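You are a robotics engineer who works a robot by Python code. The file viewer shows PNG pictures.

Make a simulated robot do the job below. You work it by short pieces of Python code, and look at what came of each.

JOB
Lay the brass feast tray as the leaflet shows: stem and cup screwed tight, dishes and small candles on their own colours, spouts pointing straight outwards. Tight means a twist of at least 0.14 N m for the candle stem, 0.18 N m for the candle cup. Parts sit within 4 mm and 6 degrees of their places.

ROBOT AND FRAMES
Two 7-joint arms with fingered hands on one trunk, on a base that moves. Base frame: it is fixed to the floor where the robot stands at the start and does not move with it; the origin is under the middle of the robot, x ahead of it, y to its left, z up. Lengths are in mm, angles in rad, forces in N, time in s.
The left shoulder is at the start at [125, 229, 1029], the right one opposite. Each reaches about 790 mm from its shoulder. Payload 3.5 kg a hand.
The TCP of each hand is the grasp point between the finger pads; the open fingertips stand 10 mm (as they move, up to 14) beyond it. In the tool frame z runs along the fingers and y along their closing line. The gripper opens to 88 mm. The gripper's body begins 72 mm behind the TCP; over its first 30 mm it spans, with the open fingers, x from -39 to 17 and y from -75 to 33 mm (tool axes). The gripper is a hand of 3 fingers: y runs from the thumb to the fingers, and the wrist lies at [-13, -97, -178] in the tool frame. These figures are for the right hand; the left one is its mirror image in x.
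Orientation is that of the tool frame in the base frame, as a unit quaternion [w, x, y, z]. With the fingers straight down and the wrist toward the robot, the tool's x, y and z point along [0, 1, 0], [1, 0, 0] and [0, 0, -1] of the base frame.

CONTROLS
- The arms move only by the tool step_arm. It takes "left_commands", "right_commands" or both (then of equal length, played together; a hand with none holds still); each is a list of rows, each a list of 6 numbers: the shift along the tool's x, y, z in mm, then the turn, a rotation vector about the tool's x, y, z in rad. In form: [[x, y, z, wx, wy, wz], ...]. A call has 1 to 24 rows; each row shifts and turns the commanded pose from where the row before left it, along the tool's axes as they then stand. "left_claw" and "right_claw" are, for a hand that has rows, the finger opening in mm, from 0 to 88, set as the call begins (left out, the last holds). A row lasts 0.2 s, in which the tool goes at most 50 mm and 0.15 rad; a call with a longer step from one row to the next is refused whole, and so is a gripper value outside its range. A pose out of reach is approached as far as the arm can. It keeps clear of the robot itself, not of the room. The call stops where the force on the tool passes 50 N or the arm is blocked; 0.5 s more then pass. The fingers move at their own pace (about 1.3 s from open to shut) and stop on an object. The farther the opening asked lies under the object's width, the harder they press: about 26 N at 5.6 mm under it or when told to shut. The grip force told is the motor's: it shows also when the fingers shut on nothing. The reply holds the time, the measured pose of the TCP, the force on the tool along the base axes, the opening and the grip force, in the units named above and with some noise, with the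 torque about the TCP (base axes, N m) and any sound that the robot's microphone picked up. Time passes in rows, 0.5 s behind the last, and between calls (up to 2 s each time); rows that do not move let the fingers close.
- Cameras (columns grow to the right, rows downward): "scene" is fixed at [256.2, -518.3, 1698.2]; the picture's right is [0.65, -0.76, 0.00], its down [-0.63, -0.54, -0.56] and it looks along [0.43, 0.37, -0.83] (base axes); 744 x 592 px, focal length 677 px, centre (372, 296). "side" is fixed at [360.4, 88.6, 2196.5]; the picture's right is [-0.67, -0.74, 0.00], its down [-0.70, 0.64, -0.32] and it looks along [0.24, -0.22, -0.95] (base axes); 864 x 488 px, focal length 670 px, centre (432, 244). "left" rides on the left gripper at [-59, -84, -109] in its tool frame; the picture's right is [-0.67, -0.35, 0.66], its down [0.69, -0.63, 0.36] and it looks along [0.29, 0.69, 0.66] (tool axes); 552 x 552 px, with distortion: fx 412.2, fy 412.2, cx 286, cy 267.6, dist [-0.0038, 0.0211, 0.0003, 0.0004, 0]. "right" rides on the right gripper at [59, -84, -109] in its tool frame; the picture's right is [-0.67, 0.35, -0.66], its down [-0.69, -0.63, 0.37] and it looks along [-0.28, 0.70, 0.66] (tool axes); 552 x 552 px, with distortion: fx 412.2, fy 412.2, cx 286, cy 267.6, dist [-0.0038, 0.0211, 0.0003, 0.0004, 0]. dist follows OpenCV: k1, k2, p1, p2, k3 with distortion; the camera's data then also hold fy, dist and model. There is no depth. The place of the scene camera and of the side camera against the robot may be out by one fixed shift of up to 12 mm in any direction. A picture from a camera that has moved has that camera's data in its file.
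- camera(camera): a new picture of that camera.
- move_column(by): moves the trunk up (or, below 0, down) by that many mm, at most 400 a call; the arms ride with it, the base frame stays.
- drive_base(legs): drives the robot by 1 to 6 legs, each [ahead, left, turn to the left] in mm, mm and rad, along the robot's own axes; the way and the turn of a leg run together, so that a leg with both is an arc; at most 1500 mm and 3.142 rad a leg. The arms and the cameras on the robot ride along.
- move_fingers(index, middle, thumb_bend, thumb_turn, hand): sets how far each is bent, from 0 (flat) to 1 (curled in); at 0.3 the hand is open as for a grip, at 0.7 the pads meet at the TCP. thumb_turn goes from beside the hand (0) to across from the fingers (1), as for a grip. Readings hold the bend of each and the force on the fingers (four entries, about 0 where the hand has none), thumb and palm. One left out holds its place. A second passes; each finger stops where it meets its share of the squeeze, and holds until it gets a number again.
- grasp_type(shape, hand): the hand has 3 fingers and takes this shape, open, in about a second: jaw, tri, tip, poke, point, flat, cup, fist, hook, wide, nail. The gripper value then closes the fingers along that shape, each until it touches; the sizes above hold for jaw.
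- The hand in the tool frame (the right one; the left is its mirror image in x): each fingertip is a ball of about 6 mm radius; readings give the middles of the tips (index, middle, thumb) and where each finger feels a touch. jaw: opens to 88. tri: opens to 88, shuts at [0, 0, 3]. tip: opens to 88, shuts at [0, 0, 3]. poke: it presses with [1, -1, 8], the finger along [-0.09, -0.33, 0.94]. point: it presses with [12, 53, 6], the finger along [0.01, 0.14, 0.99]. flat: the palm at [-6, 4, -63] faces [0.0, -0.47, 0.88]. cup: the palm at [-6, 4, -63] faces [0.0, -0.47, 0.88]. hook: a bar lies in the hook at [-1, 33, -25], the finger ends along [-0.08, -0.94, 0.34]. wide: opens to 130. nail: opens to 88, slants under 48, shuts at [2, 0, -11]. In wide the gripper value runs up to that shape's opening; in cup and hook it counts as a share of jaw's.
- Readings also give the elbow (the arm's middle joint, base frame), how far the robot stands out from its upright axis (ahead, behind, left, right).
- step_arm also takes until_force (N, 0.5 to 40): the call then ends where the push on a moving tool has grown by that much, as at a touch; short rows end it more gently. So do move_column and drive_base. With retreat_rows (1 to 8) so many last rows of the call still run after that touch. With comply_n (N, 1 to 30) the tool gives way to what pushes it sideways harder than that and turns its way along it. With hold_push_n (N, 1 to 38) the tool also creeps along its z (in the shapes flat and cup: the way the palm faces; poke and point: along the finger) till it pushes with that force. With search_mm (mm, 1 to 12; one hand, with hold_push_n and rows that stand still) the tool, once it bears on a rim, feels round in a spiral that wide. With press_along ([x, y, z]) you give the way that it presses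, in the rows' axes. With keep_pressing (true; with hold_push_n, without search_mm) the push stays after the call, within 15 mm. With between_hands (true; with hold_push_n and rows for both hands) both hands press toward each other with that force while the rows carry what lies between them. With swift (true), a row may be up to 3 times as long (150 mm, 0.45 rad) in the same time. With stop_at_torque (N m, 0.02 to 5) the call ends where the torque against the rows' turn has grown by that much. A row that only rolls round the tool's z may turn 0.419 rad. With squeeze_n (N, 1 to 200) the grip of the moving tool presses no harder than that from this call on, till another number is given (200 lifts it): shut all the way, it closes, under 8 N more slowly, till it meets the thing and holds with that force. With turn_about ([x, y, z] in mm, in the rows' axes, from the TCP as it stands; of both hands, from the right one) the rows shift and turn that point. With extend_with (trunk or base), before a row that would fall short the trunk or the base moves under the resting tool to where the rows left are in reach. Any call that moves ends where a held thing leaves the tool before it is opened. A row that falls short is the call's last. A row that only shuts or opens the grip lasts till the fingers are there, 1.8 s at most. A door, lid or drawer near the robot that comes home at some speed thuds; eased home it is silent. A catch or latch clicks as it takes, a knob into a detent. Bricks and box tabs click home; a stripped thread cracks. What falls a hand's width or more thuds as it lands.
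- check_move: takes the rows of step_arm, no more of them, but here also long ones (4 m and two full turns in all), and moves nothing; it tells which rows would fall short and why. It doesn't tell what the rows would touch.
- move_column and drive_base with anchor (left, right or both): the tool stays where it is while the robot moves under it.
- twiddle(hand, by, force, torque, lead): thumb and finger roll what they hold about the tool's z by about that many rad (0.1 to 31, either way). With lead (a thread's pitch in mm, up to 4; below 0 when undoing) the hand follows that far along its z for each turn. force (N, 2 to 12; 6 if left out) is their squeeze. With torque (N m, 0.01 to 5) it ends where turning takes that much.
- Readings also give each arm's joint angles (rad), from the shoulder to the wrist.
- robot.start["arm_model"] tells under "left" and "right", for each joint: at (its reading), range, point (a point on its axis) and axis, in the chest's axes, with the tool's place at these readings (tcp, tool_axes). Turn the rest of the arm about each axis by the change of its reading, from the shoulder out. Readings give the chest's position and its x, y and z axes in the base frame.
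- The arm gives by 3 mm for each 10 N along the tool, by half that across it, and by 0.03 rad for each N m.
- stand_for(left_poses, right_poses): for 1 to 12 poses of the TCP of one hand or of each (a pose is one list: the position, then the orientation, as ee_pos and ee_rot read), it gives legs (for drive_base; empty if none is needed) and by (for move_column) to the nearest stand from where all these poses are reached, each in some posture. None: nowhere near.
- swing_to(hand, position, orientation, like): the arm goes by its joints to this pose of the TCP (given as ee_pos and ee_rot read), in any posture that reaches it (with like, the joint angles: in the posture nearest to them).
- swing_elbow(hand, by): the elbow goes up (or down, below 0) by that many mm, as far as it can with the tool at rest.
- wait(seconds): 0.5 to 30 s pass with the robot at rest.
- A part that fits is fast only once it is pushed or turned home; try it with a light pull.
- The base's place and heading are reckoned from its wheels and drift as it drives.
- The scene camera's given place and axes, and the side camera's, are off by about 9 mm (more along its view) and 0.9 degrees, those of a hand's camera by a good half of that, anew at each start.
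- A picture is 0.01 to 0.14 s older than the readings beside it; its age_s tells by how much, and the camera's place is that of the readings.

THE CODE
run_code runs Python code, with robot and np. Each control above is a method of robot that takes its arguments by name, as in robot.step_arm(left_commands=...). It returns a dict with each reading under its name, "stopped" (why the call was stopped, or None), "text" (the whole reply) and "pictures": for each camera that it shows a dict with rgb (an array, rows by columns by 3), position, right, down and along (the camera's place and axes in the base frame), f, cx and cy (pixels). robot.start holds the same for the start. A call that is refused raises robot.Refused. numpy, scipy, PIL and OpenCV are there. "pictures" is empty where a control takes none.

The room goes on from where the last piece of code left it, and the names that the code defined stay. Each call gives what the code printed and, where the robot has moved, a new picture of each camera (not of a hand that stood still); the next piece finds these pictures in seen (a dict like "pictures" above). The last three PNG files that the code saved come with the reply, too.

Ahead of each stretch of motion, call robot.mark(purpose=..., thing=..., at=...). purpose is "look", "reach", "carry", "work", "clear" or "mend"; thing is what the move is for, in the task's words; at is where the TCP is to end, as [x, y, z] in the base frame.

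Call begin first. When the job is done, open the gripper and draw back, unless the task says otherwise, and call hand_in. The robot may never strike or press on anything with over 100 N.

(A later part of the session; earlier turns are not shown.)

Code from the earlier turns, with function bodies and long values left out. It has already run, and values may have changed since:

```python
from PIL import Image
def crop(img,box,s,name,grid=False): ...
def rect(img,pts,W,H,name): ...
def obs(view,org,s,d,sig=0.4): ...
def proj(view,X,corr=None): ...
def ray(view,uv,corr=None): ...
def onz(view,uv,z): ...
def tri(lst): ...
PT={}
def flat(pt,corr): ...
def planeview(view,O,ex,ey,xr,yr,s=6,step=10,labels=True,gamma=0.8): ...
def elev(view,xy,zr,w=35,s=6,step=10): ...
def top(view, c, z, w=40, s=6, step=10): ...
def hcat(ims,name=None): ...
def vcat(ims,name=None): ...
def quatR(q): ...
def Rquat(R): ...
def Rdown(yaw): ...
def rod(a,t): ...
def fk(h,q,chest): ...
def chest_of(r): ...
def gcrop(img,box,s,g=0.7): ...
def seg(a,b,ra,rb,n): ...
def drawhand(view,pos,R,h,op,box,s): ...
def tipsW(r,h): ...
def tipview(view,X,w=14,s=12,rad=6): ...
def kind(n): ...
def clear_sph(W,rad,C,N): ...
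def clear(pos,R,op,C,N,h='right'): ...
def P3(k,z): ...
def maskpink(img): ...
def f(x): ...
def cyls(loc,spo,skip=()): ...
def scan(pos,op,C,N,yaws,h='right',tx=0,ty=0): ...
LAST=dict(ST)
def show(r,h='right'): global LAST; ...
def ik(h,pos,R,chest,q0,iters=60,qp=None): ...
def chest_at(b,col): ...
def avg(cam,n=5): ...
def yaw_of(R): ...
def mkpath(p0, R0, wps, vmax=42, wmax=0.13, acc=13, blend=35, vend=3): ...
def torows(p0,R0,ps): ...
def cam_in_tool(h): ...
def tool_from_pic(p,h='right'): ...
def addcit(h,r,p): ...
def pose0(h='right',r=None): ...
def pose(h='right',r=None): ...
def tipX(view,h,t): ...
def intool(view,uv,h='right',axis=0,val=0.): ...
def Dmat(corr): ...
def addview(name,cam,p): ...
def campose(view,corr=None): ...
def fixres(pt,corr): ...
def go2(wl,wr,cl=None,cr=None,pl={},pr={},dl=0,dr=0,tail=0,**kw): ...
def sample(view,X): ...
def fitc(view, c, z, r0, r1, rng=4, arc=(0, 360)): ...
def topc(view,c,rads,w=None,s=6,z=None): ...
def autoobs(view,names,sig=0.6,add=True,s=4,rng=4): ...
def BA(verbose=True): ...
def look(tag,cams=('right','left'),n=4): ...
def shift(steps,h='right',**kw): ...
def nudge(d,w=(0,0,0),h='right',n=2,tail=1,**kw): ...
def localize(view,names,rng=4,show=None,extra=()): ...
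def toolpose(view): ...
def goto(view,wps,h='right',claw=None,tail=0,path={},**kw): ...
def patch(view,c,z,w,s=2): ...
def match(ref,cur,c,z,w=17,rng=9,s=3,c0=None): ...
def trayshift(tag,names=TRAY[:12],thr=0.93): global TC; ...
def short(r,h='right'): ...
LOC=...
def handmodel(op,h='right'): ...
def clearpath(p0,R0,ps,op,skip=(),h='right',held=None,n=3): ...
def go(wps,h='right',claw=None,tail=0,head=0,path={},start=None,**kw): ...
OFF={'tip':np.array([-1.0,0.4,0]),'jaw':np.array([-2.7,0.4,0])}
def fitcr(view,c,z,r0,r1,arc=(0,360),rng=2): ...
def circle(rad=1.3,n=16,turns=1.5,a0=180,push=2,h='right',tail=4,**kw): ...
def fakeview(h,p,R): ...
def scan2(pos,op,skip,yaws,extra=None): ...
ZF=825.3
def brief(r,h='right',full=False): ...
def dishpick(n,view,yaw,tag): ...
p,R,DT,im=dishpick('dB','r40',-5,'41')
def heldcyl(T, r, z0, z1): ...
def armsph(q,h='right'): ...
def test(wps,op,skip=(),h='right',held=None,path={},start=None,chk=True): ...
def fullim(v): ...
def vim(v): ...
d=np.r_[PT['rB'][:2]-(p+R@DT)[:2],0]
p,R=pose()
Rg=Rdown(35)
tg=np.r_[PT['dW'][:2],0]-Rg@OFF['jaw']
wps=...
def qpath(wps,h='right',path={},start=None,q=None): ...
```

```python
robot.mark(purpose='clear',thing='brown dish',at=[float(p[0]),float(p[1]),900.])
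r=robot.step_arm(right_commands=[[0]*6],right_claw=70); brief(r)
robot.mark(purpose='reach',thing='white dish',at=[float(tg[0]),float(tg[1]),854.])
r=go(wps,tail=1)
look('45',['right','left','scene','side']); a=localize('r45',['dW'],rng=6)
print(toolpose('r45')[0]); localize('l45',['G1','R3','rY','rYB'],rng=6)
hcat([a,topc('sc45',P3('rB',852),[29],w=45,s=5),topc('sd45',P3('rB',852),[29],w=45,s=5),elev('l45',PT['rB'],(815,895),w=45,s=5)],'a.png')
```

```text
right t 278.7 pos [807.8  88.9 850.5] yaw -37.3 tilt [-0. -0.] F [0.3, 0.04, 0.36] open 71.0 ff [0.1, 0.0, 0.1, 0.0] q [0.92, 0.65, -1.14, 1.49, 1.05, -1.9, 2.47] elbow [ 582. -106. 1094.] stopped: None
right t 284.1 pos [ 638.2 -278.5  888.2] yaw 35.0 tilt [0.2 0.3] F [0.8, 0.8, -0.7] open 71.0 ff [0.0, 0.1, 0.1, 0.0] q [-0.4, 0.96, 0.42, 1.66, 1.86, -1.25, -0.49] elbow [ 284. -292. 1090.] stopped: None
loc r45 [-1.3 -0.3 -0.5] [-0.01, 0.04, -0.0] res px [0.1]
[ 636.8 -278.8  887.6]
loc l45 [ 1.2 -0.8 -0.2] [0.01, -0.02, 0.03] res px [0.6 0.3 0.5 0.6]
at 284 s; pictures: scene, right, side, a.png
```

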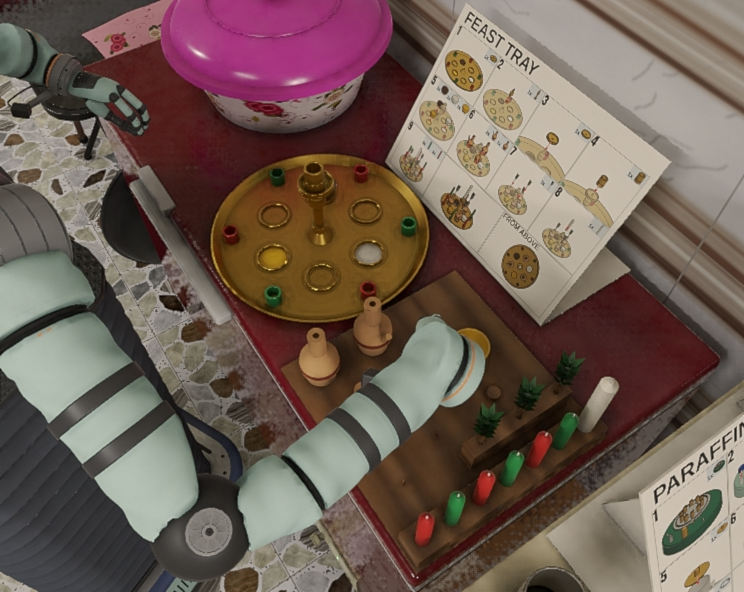

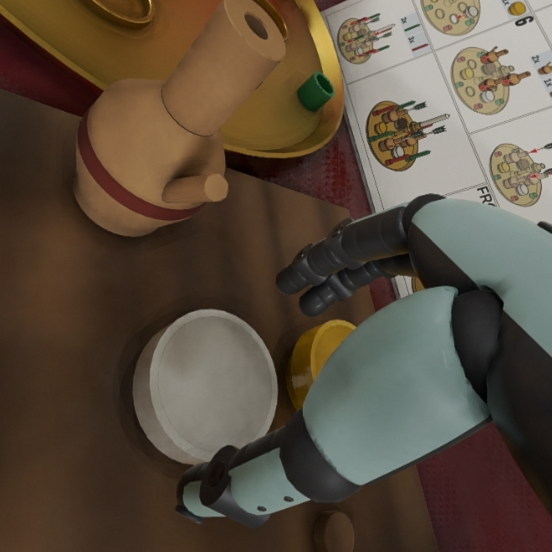

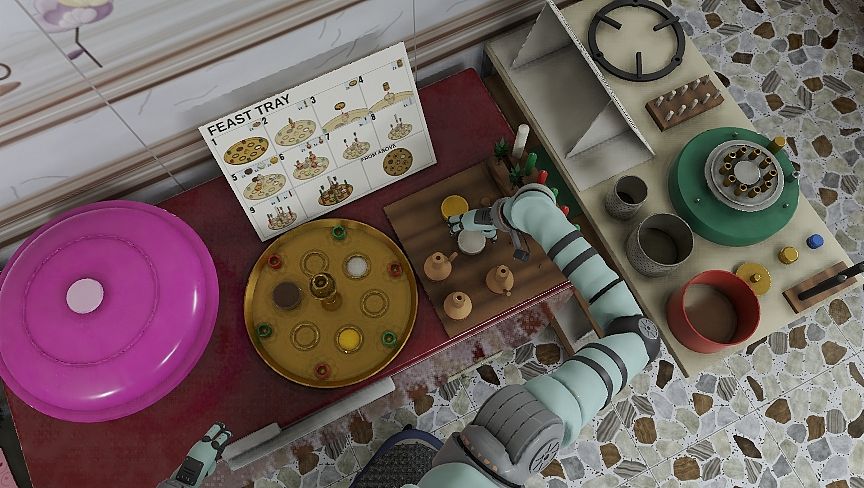

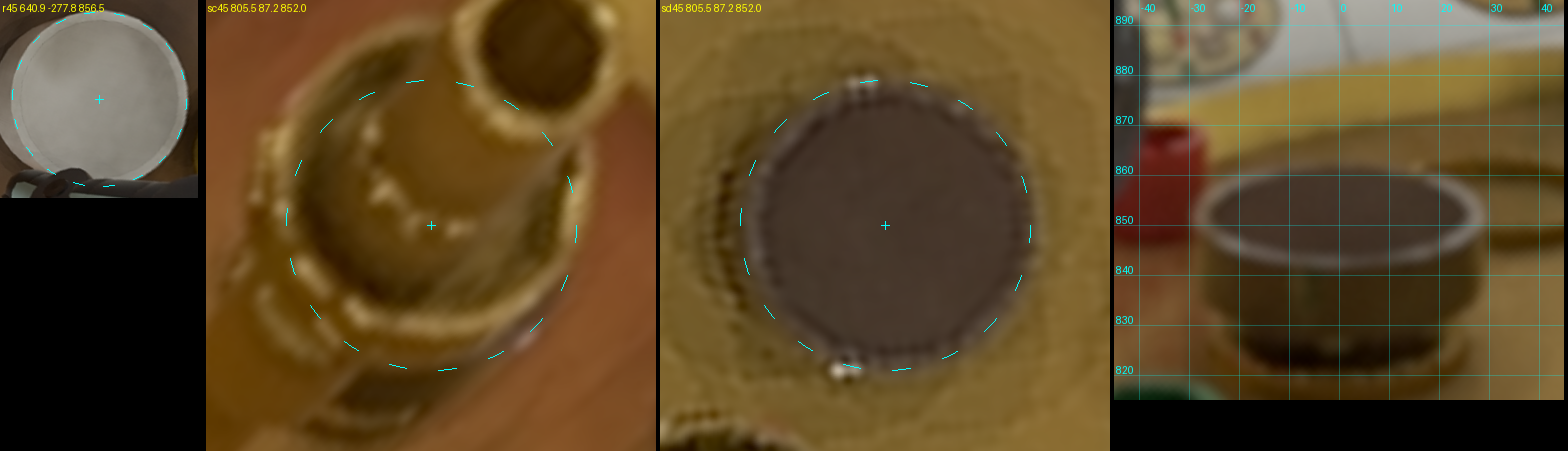

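```python
p,R,DT,im=dishpick('dW','r45',35,'46'); im.save('a.png')
Rg=Rdown(30); tg=np.r_[PT['rW'][:2],0]-Rg@DT; tg[2]=0
wps=[(p+[0,0,40],R,20),(np.r_[p[:2]+[12,5],985],R,45),(np.r_[tg[:2]+[-10,-35],985],Rg,45),(tg+[0,0,872],Rg)]
test(wps,52,skip=('dW',),held=heldcyl(DT,29.5,0,27))
```

```text
right t 285.5 pos [ 639.5 -274.5  854.9] yaw 35.0 tilt [-0.2 -0. ] F [0.4, -0.1, 0.0] open 71.0 ff [0.0, 0.1, 0.0, 0.1] q [-0.35, 0.9, 0.37, 1.6, 1.8, -1.24, -0.54] elbow [ 286. -282. 1072.] stopped: None
right t 286.8 pos [ 639.3 -274.7  855.3] yaw 35.0 tilt [-0.2 -0.1] F [0.08, 0.07, -0.23] open 53.9 ff [4.1, 1.2, 5.8, 0.1] q [-0.36, 0.9, 0.37, 1.61, 1.8, -1.24, -0.54] elbow [ 286. -282. 1072.] stopped: None
   > right_touch: [[4.5, 25.4, 2.4], [-8.2, 26.1, 2.3], [-0.2, -30.8, 3.0]]
dish [ 640.4 -277.9  856.5] 26.250000000000032 29.250000000000075 in tool [-3.2 -0.8 -1.2]
14 rows; hand 19.8 ('jB', 'sph80', 'row', 0) | arm (36.9, 's1', 0) True q [0.2, 0.94, -0.28, 1.75, 1.22, -1.11, 0.33] elbow [ 428. -248. 1061.]
every row is in reach
at 287 s; pictures: scene, right, side, a.png
```

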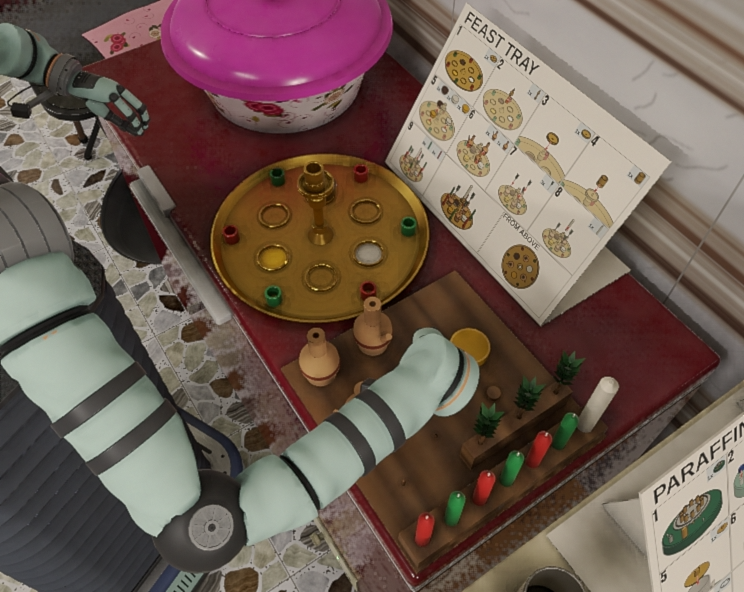

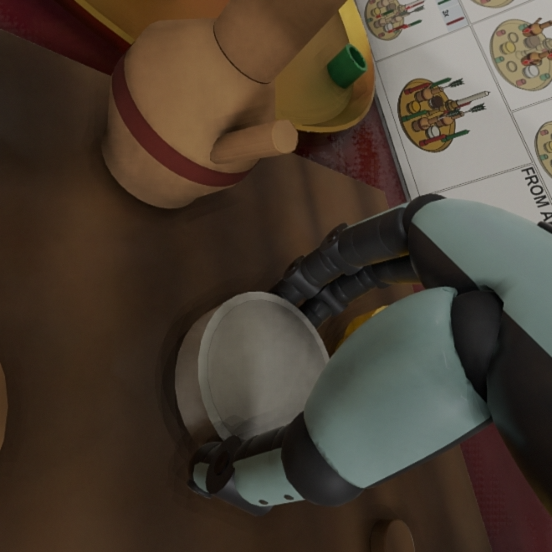

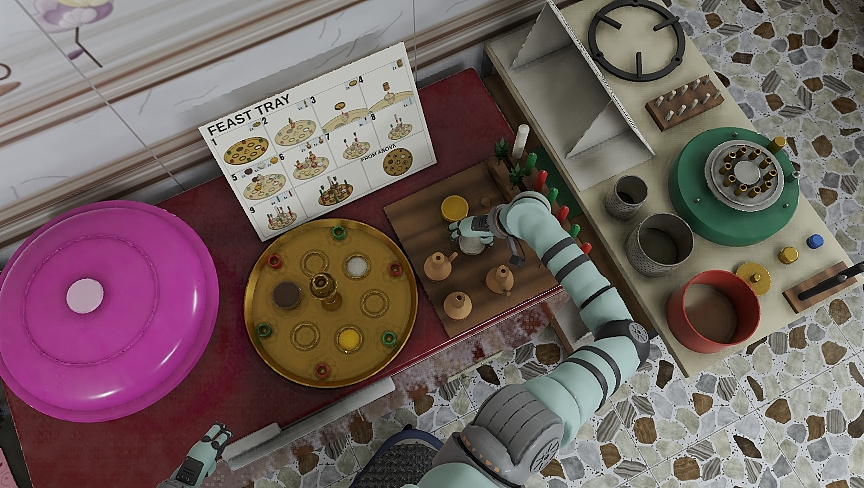

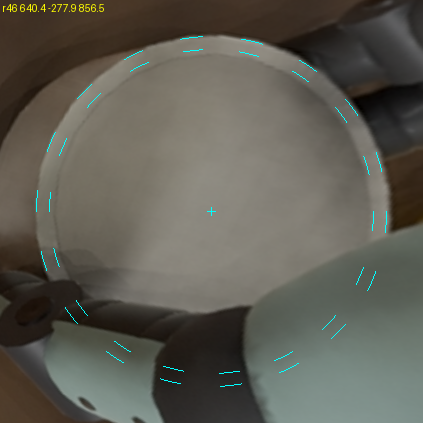

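```python
robot.mark(purpose='carry',thing='white dish',at=[float(tg[0]),float(tg[1]),850.])
r=go(wps,tail=1)
look('47'); a=localize('r47',['G2']) ; localize('l47',['G1','R3','rY','rYB'],rng=6)
hcat([vim('r47'),a,elev('l47',PT['rW'],(815,895),w=45,s=5)],'a.png')
p,R=toolpose('r47'); print(p,p+R@DT,PT['rW'])
```

```text
right t 290.0 pos [761.9 -59.6 871.7] yaw 30.1 tilt [-0. -0.] F [-0.3, 0.1, -1.6] open 50.4 ff [5.4, 2.9, 7.9, 0.0] q [0.18, 0.93, -0.26, 1.78, 1.22, -1.12, 0.34] elbow [ 426. -249. 1061.] stopped: None
   > right_touch: [[4.5, 25.6, 2.8], [-8.1, 25.6, 2.7], [-1.4, -31.2, 1.6]]
loc r47 [ 0.6 -2.3  0.8] [-0.04, -0.04, -0.04] res px [0.2]
loc l47 [ 0.8 -0.5 -1. ] [0.07, 0.0, 0.0] res px [0.8 0.4 0.4 0.4]
[762.5 -62.  872.5] [763.4 -65.2 873.8] [763.2 -63.3 829.9]
at 290 s; pictures: scene, right, side, a.png
```

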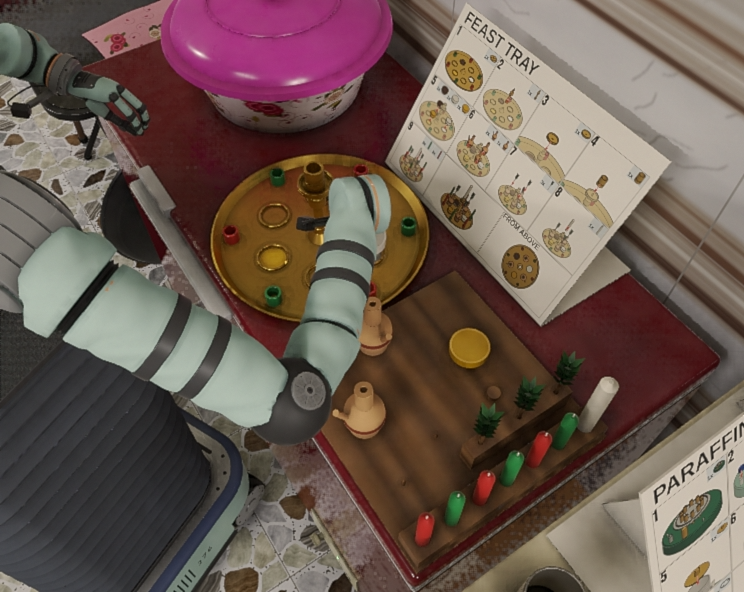

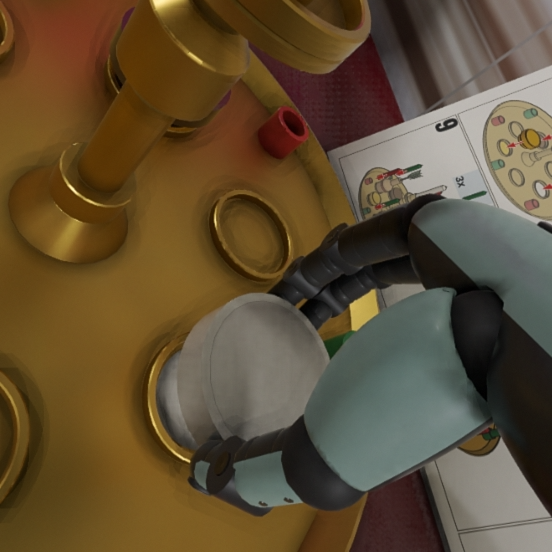

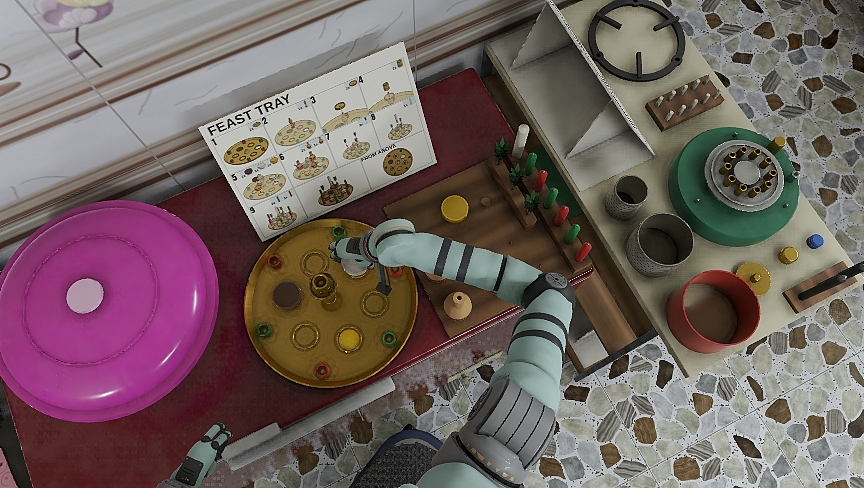

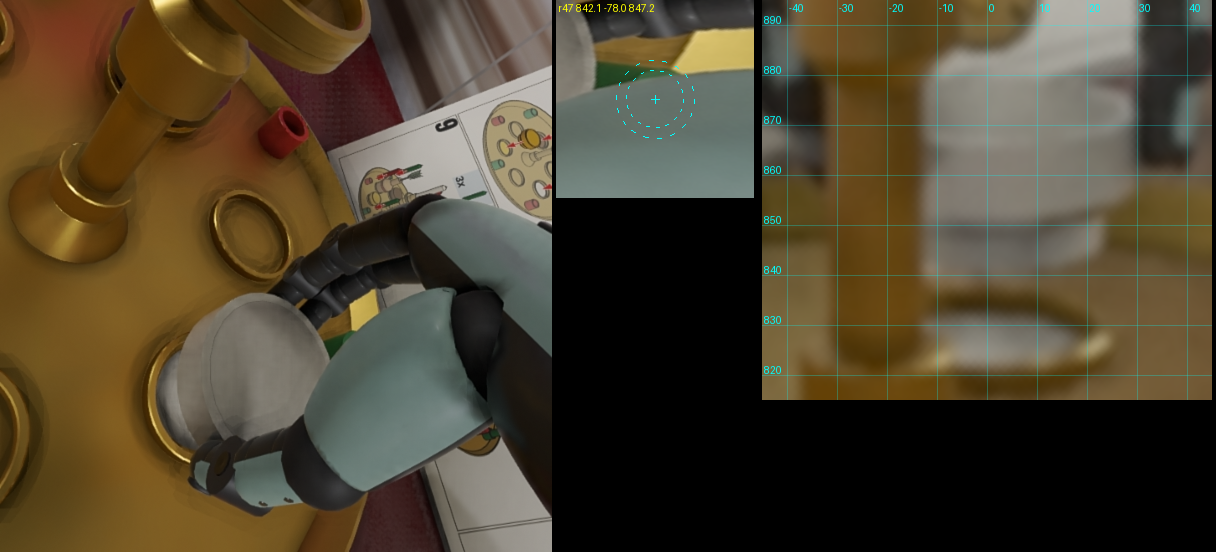

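```python
a=localize('r47',['R1','rP']); p,R=toolpose('r47')
c,ra,rb=fitcr('r47',p+R@DT,(p+R@DT)[2],24,32,arc=(35,215),rng=3); print(p,c,ra,rb,R.T@(c-p),PT['rW'])
cr=fitcr('r47',PT['rW'],830,19,29,arc=(100,220),rng=3); print(cr)
hcat([a,topc('r47',c,[27,29.2],s=5),topc('r47',PT['rW'],[23.5,26],s=5)],'a.png')
```

```text
loc r47 [-0.9 -0.9 -0.2] [-0.01, 0.01, -0.0] res px [0.4 0.5]
[760.9 -60.5 871.5] [762.4 -64.4 872.7] 26.250000000000032 29.450000000000077 [-4.1 -0.7 -1.2] [763.2 -63.3 829.9]
(array([763.3, -63.7, 830. ]), np.float64(25.850000000000097), np.float64(26.75000000000011))
at 290 s; pictures: a.png
```

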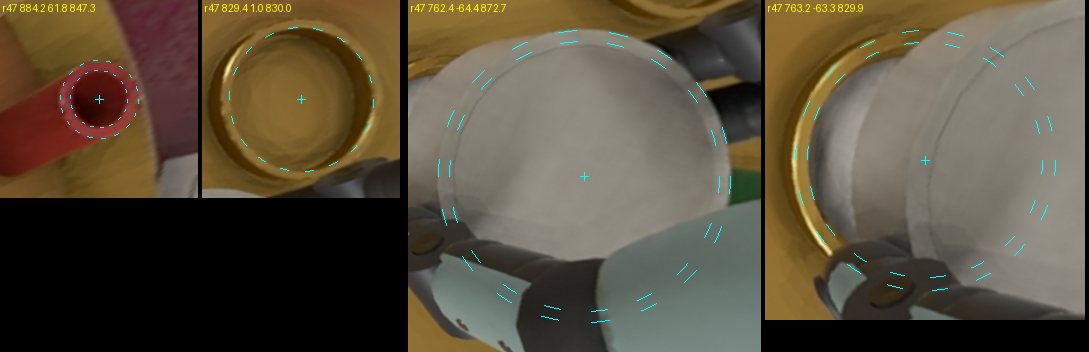

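```python
DT=R.T@(c-p); d=np.r_[PT['rW'][:2]-c[:2],0]; print(d)
r=shift([d*.5+[0,0,-4],d*.5+[0,0,-5],[0,0,-5],[0,0,-3],[0,0,-2],[0,0,-1.5],[0,0,-1.5],[0,0,-1.5]],until_force=3)
look('48'); localize('r48',['R1','rP']); localize('l48',['G1','R3','rY','rYB'],rng=6)
p,R=toolpose('r48'); print(p,p+R@DT)
hcat([vim('r48'),elev('l48',PT['rW'],(815,895),w=45,s=6)],'a.png')
```

```text
[0.8 1.1 0. ]
right t 291.7 pos [762.4 -58.5 854.6] yaw 30.1 tilt [ 0. -0.] F [1.0, -0.7, -1.3] open 50.3 ff [5.6, 2.9, 7.9, 0.1] q [0.18, 0.89, -0.27, 1.74, 1.18, -1.1, 0.3] elbow [ 424. -243. 1048.] stopped: stopped in row 6 (right hand): the force on the tool changed by as much as was asked; the commanded pose now lies on the row's line, as far along as the tool got
   > right_touch: [[4.9, 24.6, 2.5], [-7.3, 25.6, 2.6], [-0.5, -31.1, 2.0]]
loc r48 [-1.1  0.2  0.3] [0.02, -0.01, 0.04] res px [0.6 0.5]
loc l48 [ 0.8 -0.6 -1. ] [0.07, 0.01, 0.01] res px [0.7 0.4 0.5 0.5]
[761.3 -58.2 854.9] [762.8 -62.1 856.1]
at 292 s; pictures: scene, right, side, a.png
```

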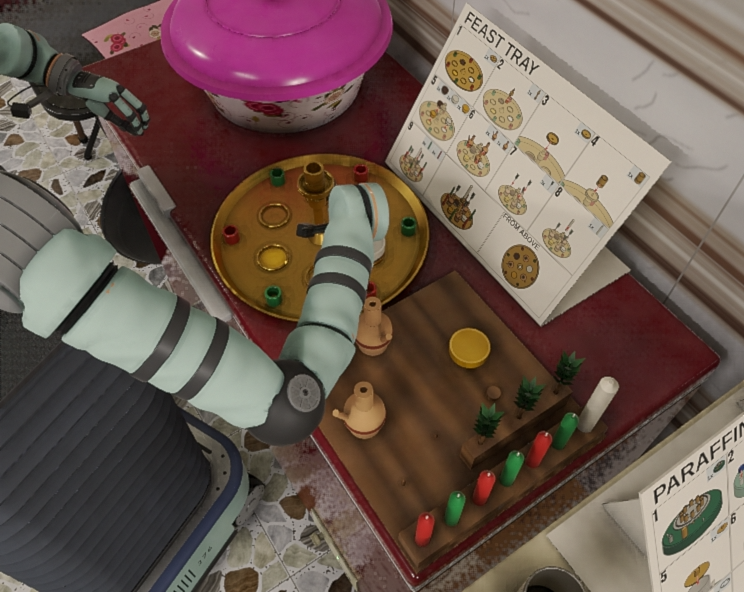

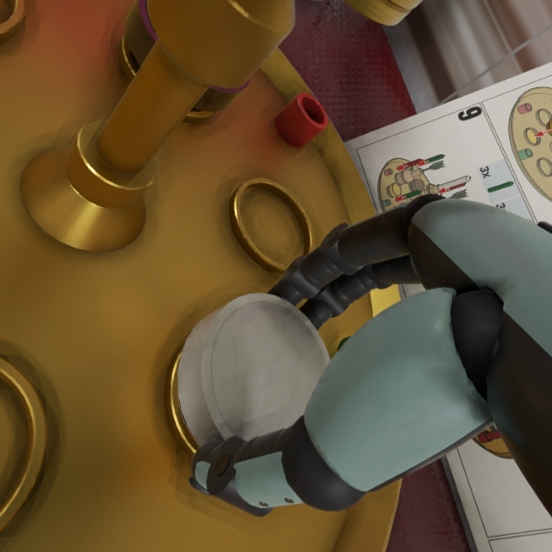

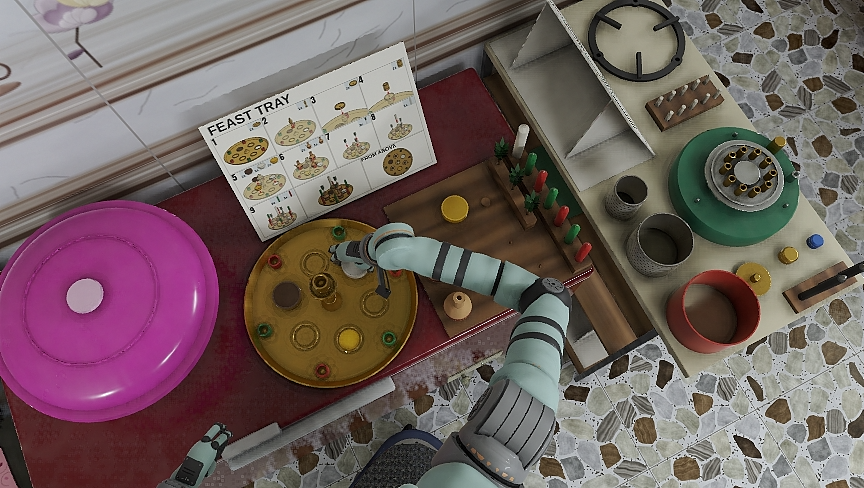

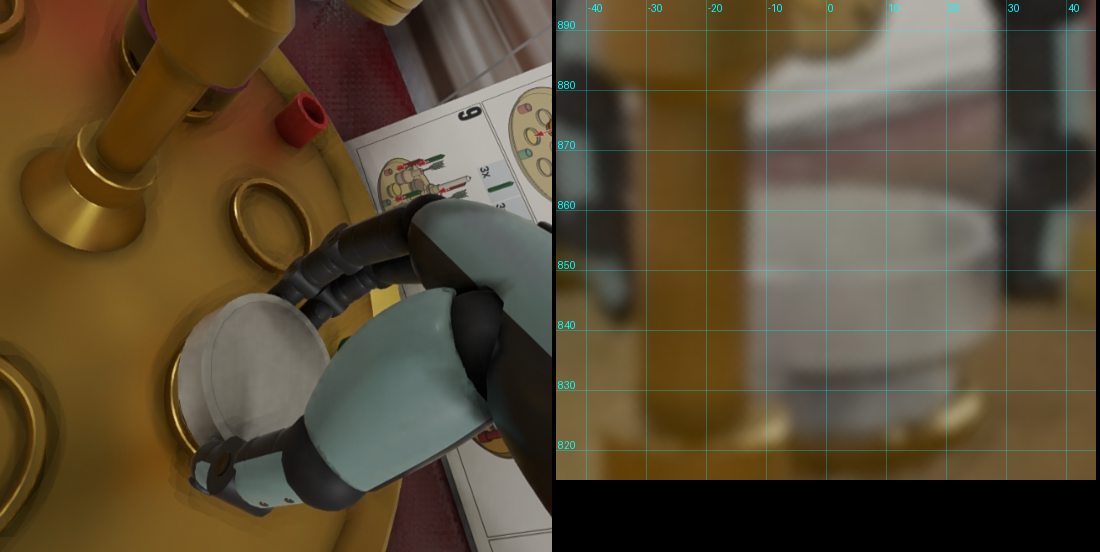

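```python
r=shift([[0.6,-1.1,0],[0,0,-1.5],[0,0,-1.5],[0,0,-1.5],[0,0,-1.],[0,0,-1.]],until_force=3)
look('49'); localize('r49',['R1','rP']); localize('l49',['G1','R3','rY','rYB'],rng=6)
p,R=toolpose('r49'); print(p,p+R@DT)
hcat([vim('r49'),elev('l49',PT['rW'],(815,895),w=45,s=6)],'a.png')
```

```text
right t 293.5 pos [762.6 -57.9 849.6] yaw 30.2 tilt [-0. -0.] F [-0.2, 0.4, -0.4] open 50.4 ff [5.6, 2.9, 8.1, 0.1] q [0.18, 0.89, -0.27, 1.73, 1.18, -1.09, 0.28] elbow [ 424. -242. 1051.] stopped: stopped in row 6 (right hand): the force on the tool changed by as much as was asked; the commanded pose now lies on the row's line, as far along as the tool got
   > right_touch: [[5.2, 25.2, 2.7], [-7.8, 26.1, 2.8], [-0.7, -31.1, 1.9]]
loc r49 [-0.6 -1.5  0.5] [0.01, -0.03, -0.0] res px [0.8 0.8]
loc l49 [ 0.7 -0.5 -1. ] [0.07, 0.0, 0.02] res px [0.7 0.2 0.6 0.4]
[762.1 -59.4 850.1] [763.6 -63.3 851.3]
at 294 s; pictures: scene, right, side, a.png
```

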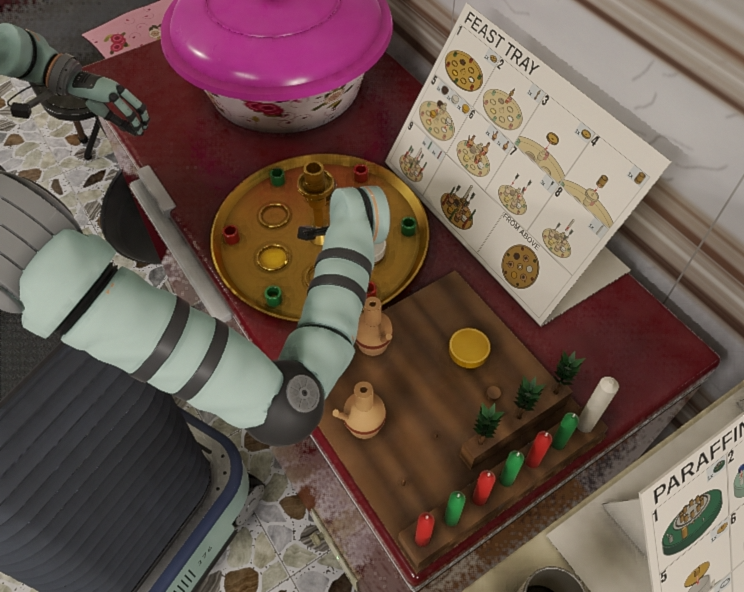

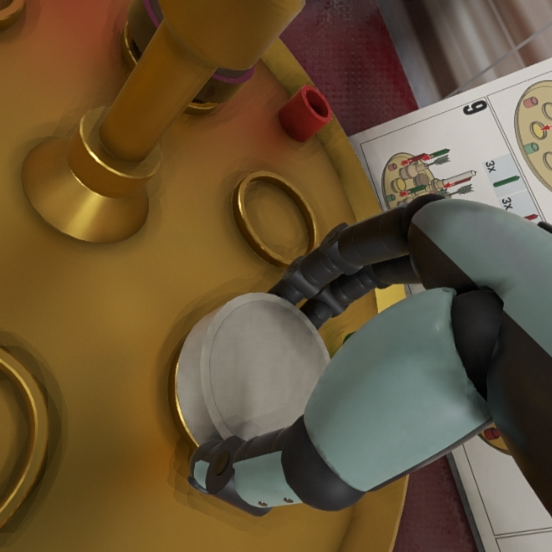

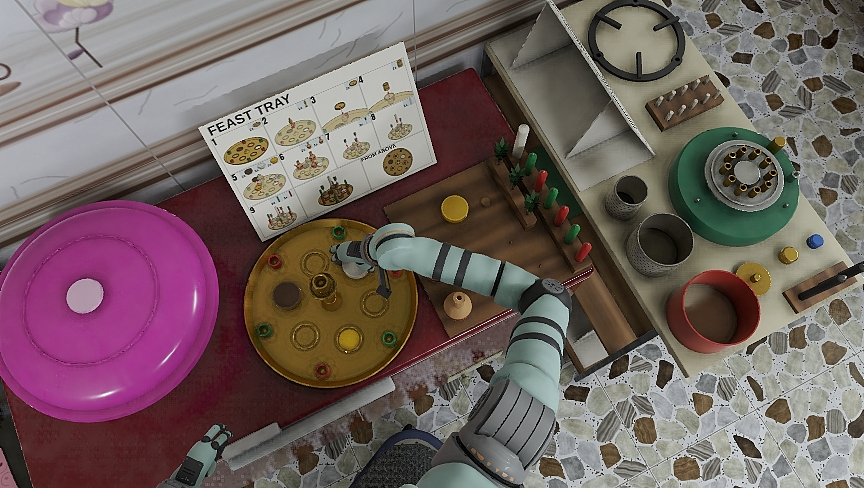

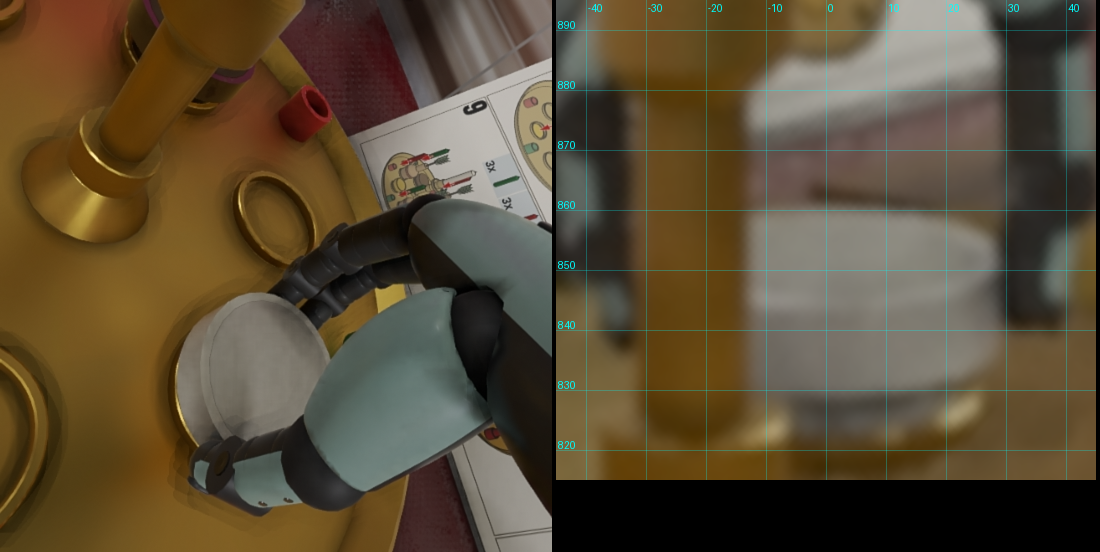

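```python
LOC['dW']=P3('rW',ZF)
scan2(P3('dY',854),70,('dY',),range(-60,100,15))
scan2(P3('rY',849),70,('dY',),range(-60,100,15))
p,R=pose(); Rg=Rdown(5); tg=np.r_[PT['dY'][:2],0]-Rg@OFF['jaw']
wps=[(p+[0,0,35],R,20),(np.r_[p[:2]+[0,-25],935],R,45),(np.r_[tg[:2]+[5,30],935],Rg,45),(tg+[0,0,890],Rg)]
test(wps,70,skip=('dW',))
```

```text
-60:44(jA) -45:35(jA) -30:19(jA) -15:20(jA) 0:36(jA) 15:25(s1) 30:18(s1) 45:11(s2) 60:8(s2) 75:1(s1) 90:-10(s2)
-60:26(R3) -45:32(stem) -30:27(stem) -15:27(stem) 0:25(stem) 15:28(stem) 30:24(G3) 45:21(G3) 60:22(G3) 75:26(R3) 90:17(pan)
12 rows; hand 25.9 ('dY', 'sph21', 'row', 11) | arm (47.9, 'jA', 0) True q [-0.23, 1.11, 0.18, 1.58, 1.43, -0.95, 0.18] elbow [ 336. -303. 1111.]
every row is in reach
at 294 s; pictures: scene, side
```

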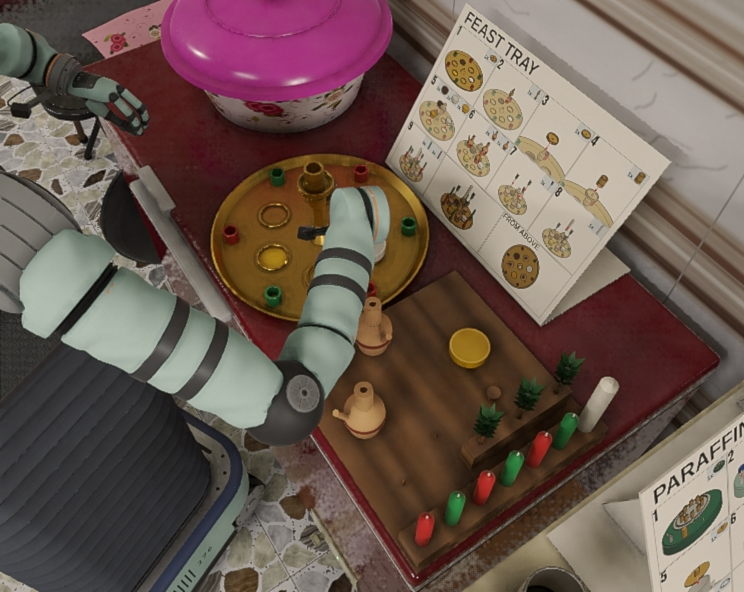

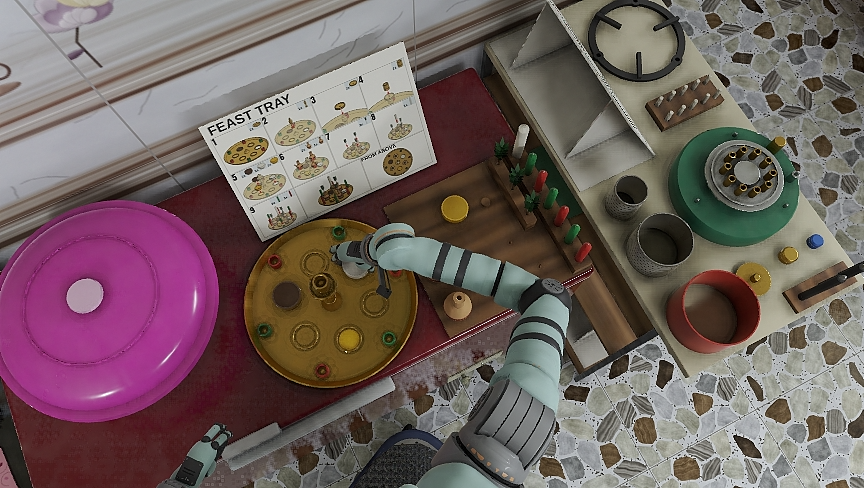

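```python
robot.mark(purpose='clear',thing='white dish',at=[float(p[0]),float(p[1]),900.])
r=robot.step_arm(right_commands=[[0]*6],right_claw=70); brief(r)
robot.mark(purpose='reach',thing='yellow dish',at=[float(tg[0]),float(tg[1]),854.])
r=go(wps,tail=1)
look('50',['right','left','scene','side']); a=localize('r50',['dY'],rng=6)
print(toolpose('r50')[0]); localize('l50',['G1','R3','rY','rYB'],rng=6)
hcat([a,topc('sc50',P3('rW',852),[29],w=45,s=5),topc('sd50',P3('rW',852),[29],w=45,s=5),elev('l50',PT['rW'],(815,895),w=45,s=5)],'a.png')
```

```text
right t 294.7 pos [762.8 -58.  849.4] yaw 30.2 tilt [-0.  -0.1] F [-0.29, 0.26, 0.2] open 69.3 ff [0.0, 0.0, 0.0, 0.0] q [0.18, 0.89, -0.27, 1.72, 1.18, -1.09, 0.29] elbow [ 424. -242. 1051.] stopped: None
right t 297.4 pos [ 715.6 -301.9  891.5] yaw 5.0 tilt [ 0.2 -0. ] F [-0.1, 0.3, -0.2] open 69.1 ff [0.0, 0.0, 0.1, 0.0] q [-0.24, 1.11, 0.19, 1.59, 1.44, -0.95, 0.18] elbow [ 333. -304. 1116.] stopped: None
loc r50 [-1.   0.6 -0.5] [0.02, 0.03, 0.0] res px [0.1]
[ 714.5 -301.2  890.9]
loc l50 [ 0.8 -2.4  0.4] [-0.05, -0.02, -0.01] res px [0.8 0.4 0.3 0.5]
at 297 s; pictures: scene, right, side, a.png
```

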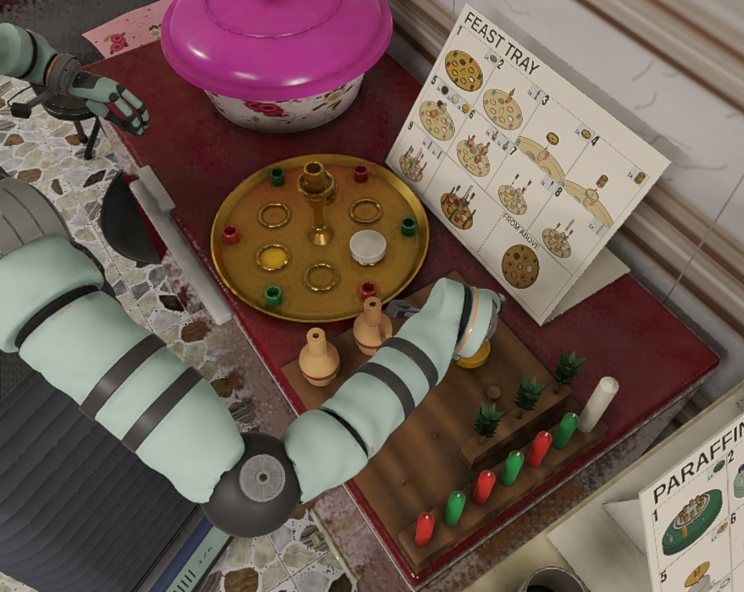

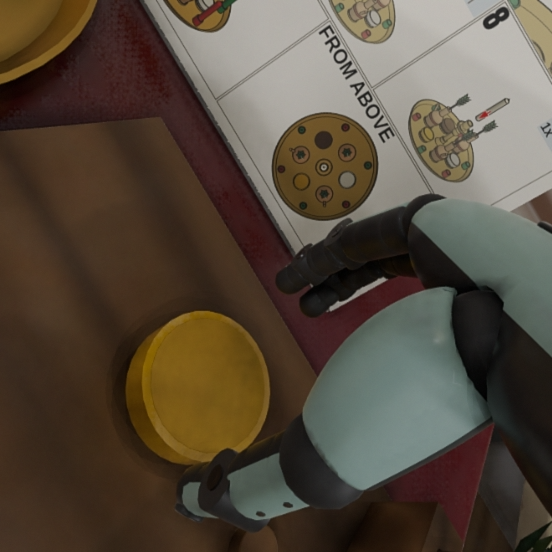

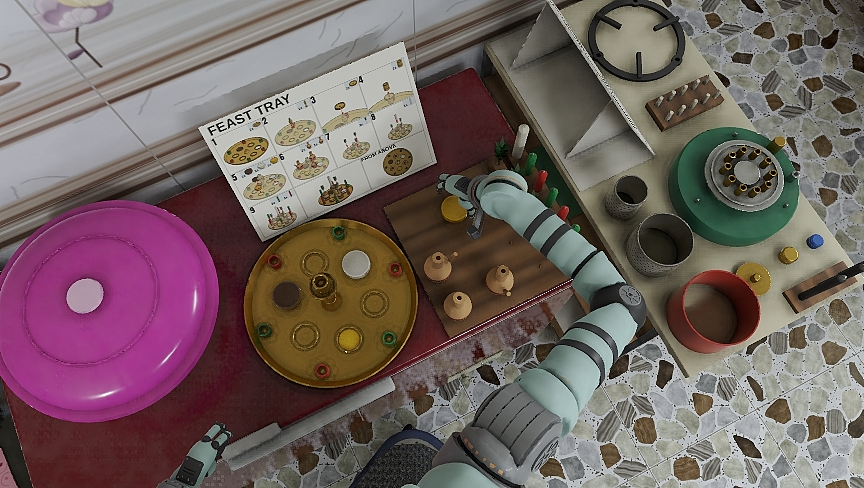

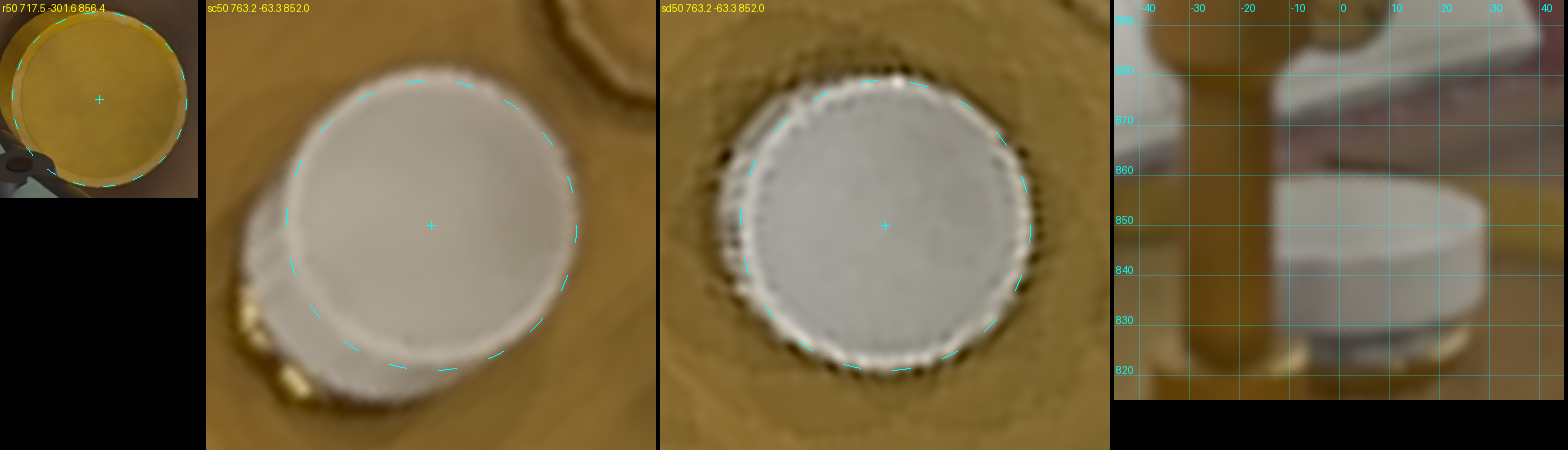

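```python
im0=vim('r50').crop((260,100,390,230)).resize((780,780),Image.BICUBIC).rotate(62,Image.BICUBIC); 
p,R,DT,im=dishpick('dY','r50',5,'51'); hcat([im,im0],'a.png')
Rg=Rdown(0); tg=np.r_[PT['rY'][:2],0]-Rg@DT; tg[2]=0
wps=[(p+[0,0,40],R,20),(np.r_[p[:2]+[-3,12],990],R,45),(np.r_[655,-90,995],Rg,60),(np.r_[tg[:2]+[-5,-15],975],Rg,45),(tg+[0,0,872],Rg)]
test(wps,52,skip=('dY',),held=heldcyl(DT,29.5,0,27))
```

```text
right t 298.8 pos [ 715.7 -298.8  855.2] yaw 5.1 tilt [ 0.2 -0.1] F [-0.3, 0.4, 0.3] open 69.1 ff [0.0, 0.1, 0.0, 0.1] q [-0.2, 1.04, 0.13, 1.52, 1.38, -0.9, 0.12] elbow [ 342. -293. 1093.] stopped: None
right t 300.3 pos [ 715.7 -298.5  855. ] yaw 5.0 tilt [ 0.2 -0.1] F [-0.12, 0.03, -0.02] open 50.7 ff [5.7, 3.1, 9.0, 0.1] q [-0.2, 1.04, 0.13, 1.52, 1.38, -0.9, 0.12] elbow [ 342. -293. 1093.] stopped: None
   > right_touch: [[4.0, 27.3, 2.8], [-8.4, 27.6, 3.1], [-0.4, -28.2, 1.9]]
dish [ 718.2 -302.7  856.4] 26.550000000000036 29.55000000000008 in tool [-4.4  2.1 -1.4]
17 rows; hand 12.4 ('pan', 'sph14', 'row', 13) | arm (37.4, 's1', 0) True q [0.3, 0.88, -0.78, 2.24, 0.71, -1.75, 1.8] elbow [ 446. -226. 1044.]
every row is in reach
at 300 s; pictures: scene, right, side, a.png
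```

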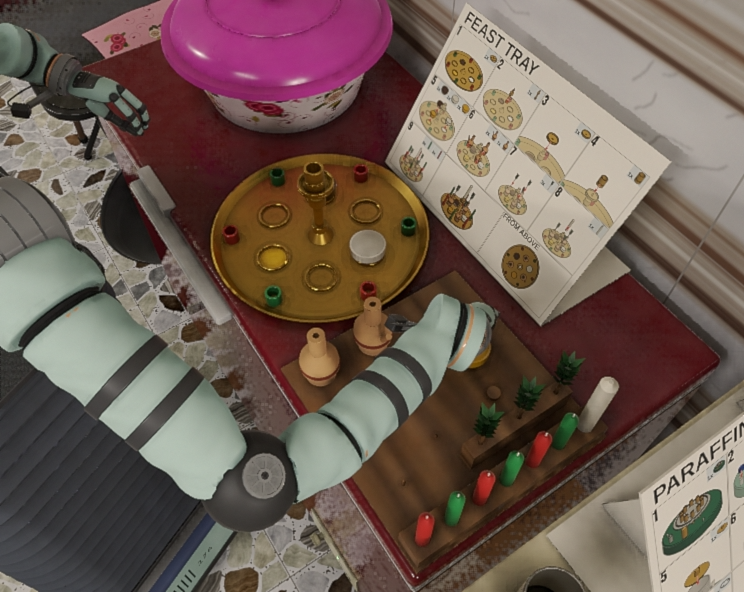

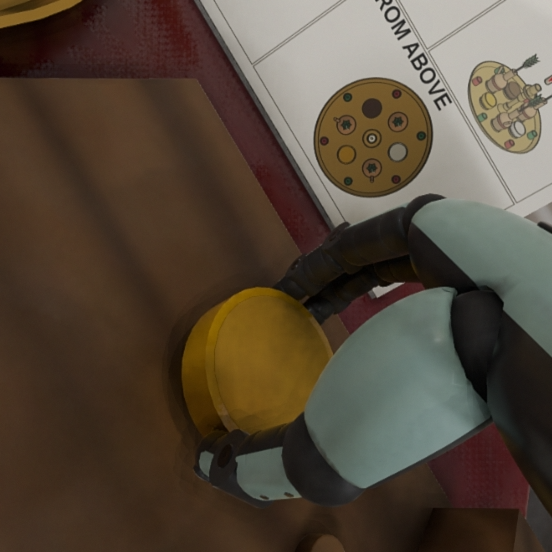

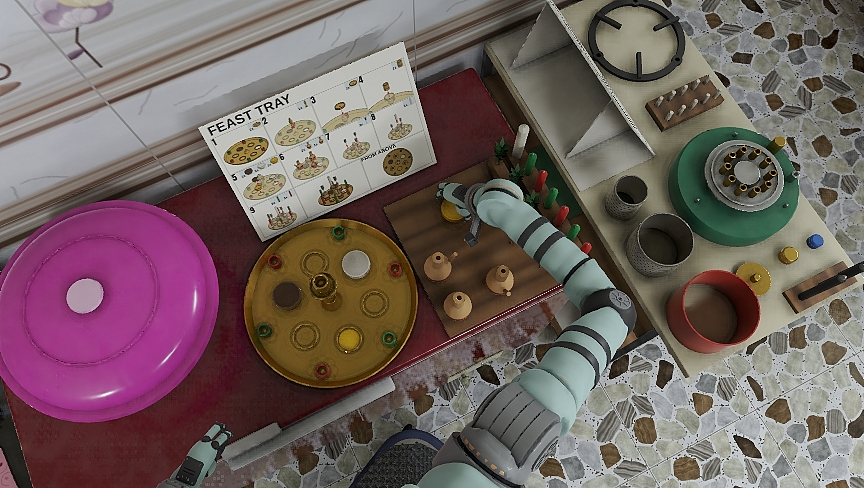

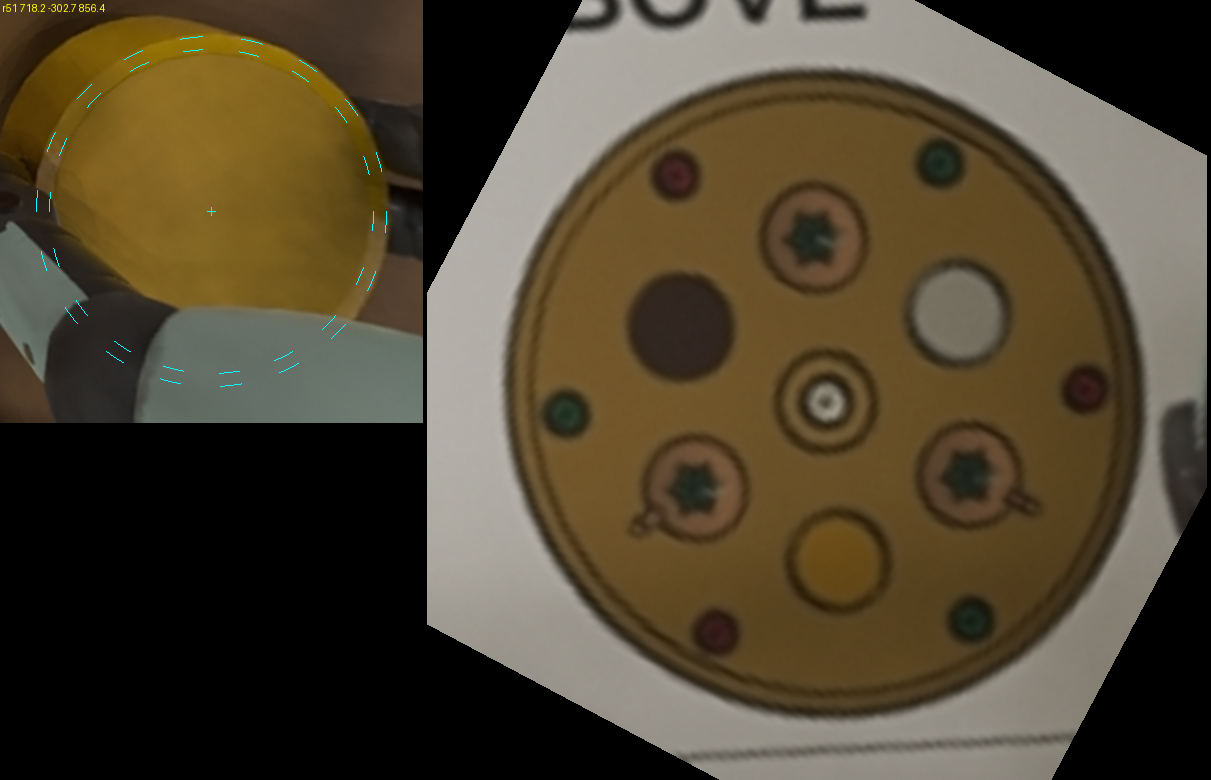

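```python
wps=[(p+[0,0,40],R,20),(np.r_[p[:2]+[-3,12],990],R,45),(np.r_[635,-90,995],Rg,60),(np.r_[tg[:2]+[-22,-5],960],Rg,40),(tg+[-6,0,905],Rg,20),(tg+[0,0,872],Rg)]
ch,ca=test(wps,52,skip=('dY',),held=heldcyl(DT,29.5,0,27))
assert ch>15 and ca>15
robot.mark(purpose='carry',thing='yellow dish',at=[float(tg[0]),float(tg[1]),850.])
r=go(wps,tail=1)
look('52'); a=localize('r52',['G1','rYB']) ; localize('l52',['G1','R3','rYB'],rng=6)
p,R=toolpose('r52'); c,ra,rb=fitcr('r52',p+R@DT,(p+R@DT)[2],24,32,arc=(5,185),rng=3); print(p,c,ra,rb,R.T@(c-p),PT['rY'])
hcat([a,topc('r52',c,[27,29.2],s=5),topc('r52',PT['rY'],[23.5,26],s=5),elev('l52',PT['rY'],(815,895),w=45,s=5)],'a.png')
```

```text
17 rows; hand 18.4 ('pan', 'sph14', 'row', 14) | arm (37.5, 's1', 0) False q [-0.04, 0.27, -0.28, 2.22, 0.48, -1.8, 1.08] elbow [ 329. -103.  945.]
right hand would fall short: row 13, 14, 15, 16 (row 13: joint 1, 2 at its end (1 is at the shoulder); short by 39.0 mm and 0.0 rad; another posture of the arm reaches the last pose; with extend_with the robot looks for a place from which the rows are in reach)
right t 304.2 pos [635.1  17.7 967.3] yaw -0.0 tilt [-0.1 -0. ] F [-0.1, -0.4, -1.3] open 50.6 ff [5.0, 3.0, 7.9, 0.0] q [-1.17, 2.56, 0.73, 2.42, 0.83, -1.18, 2.56] elbow [ 536. -183. 1366.] stopped: None
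   > right_touch: [[4.5, 28.3, 3.3], [-8.0, 27.4, 2.6], [-0.9, -28.1, 2.0]]
   > right hand out of reach, approached as far as the arm can: row 13 (row 13: joint 1, 2 at its end (1 is at the shoulder); short by 40.0 mm and 0.0 rad)
loc r52 [-0.2 -0.4  0.4] [-0.0, -0.02, 0.01] res px [0.5 0.5]
loc l52 [ 0.5 -0.9 -0.5] [0.02, 0.02, -0.02] res px [0.6 0.8 0.6]
[634.9  17.3 967.8] [636.9  12.5 969.2] 26.450000000000035 25.850000000000026 [-4.8  2.  -1.4] [654.3  48.1 829.9]
at 304 s; pictures: scene, right, side, a.png
```

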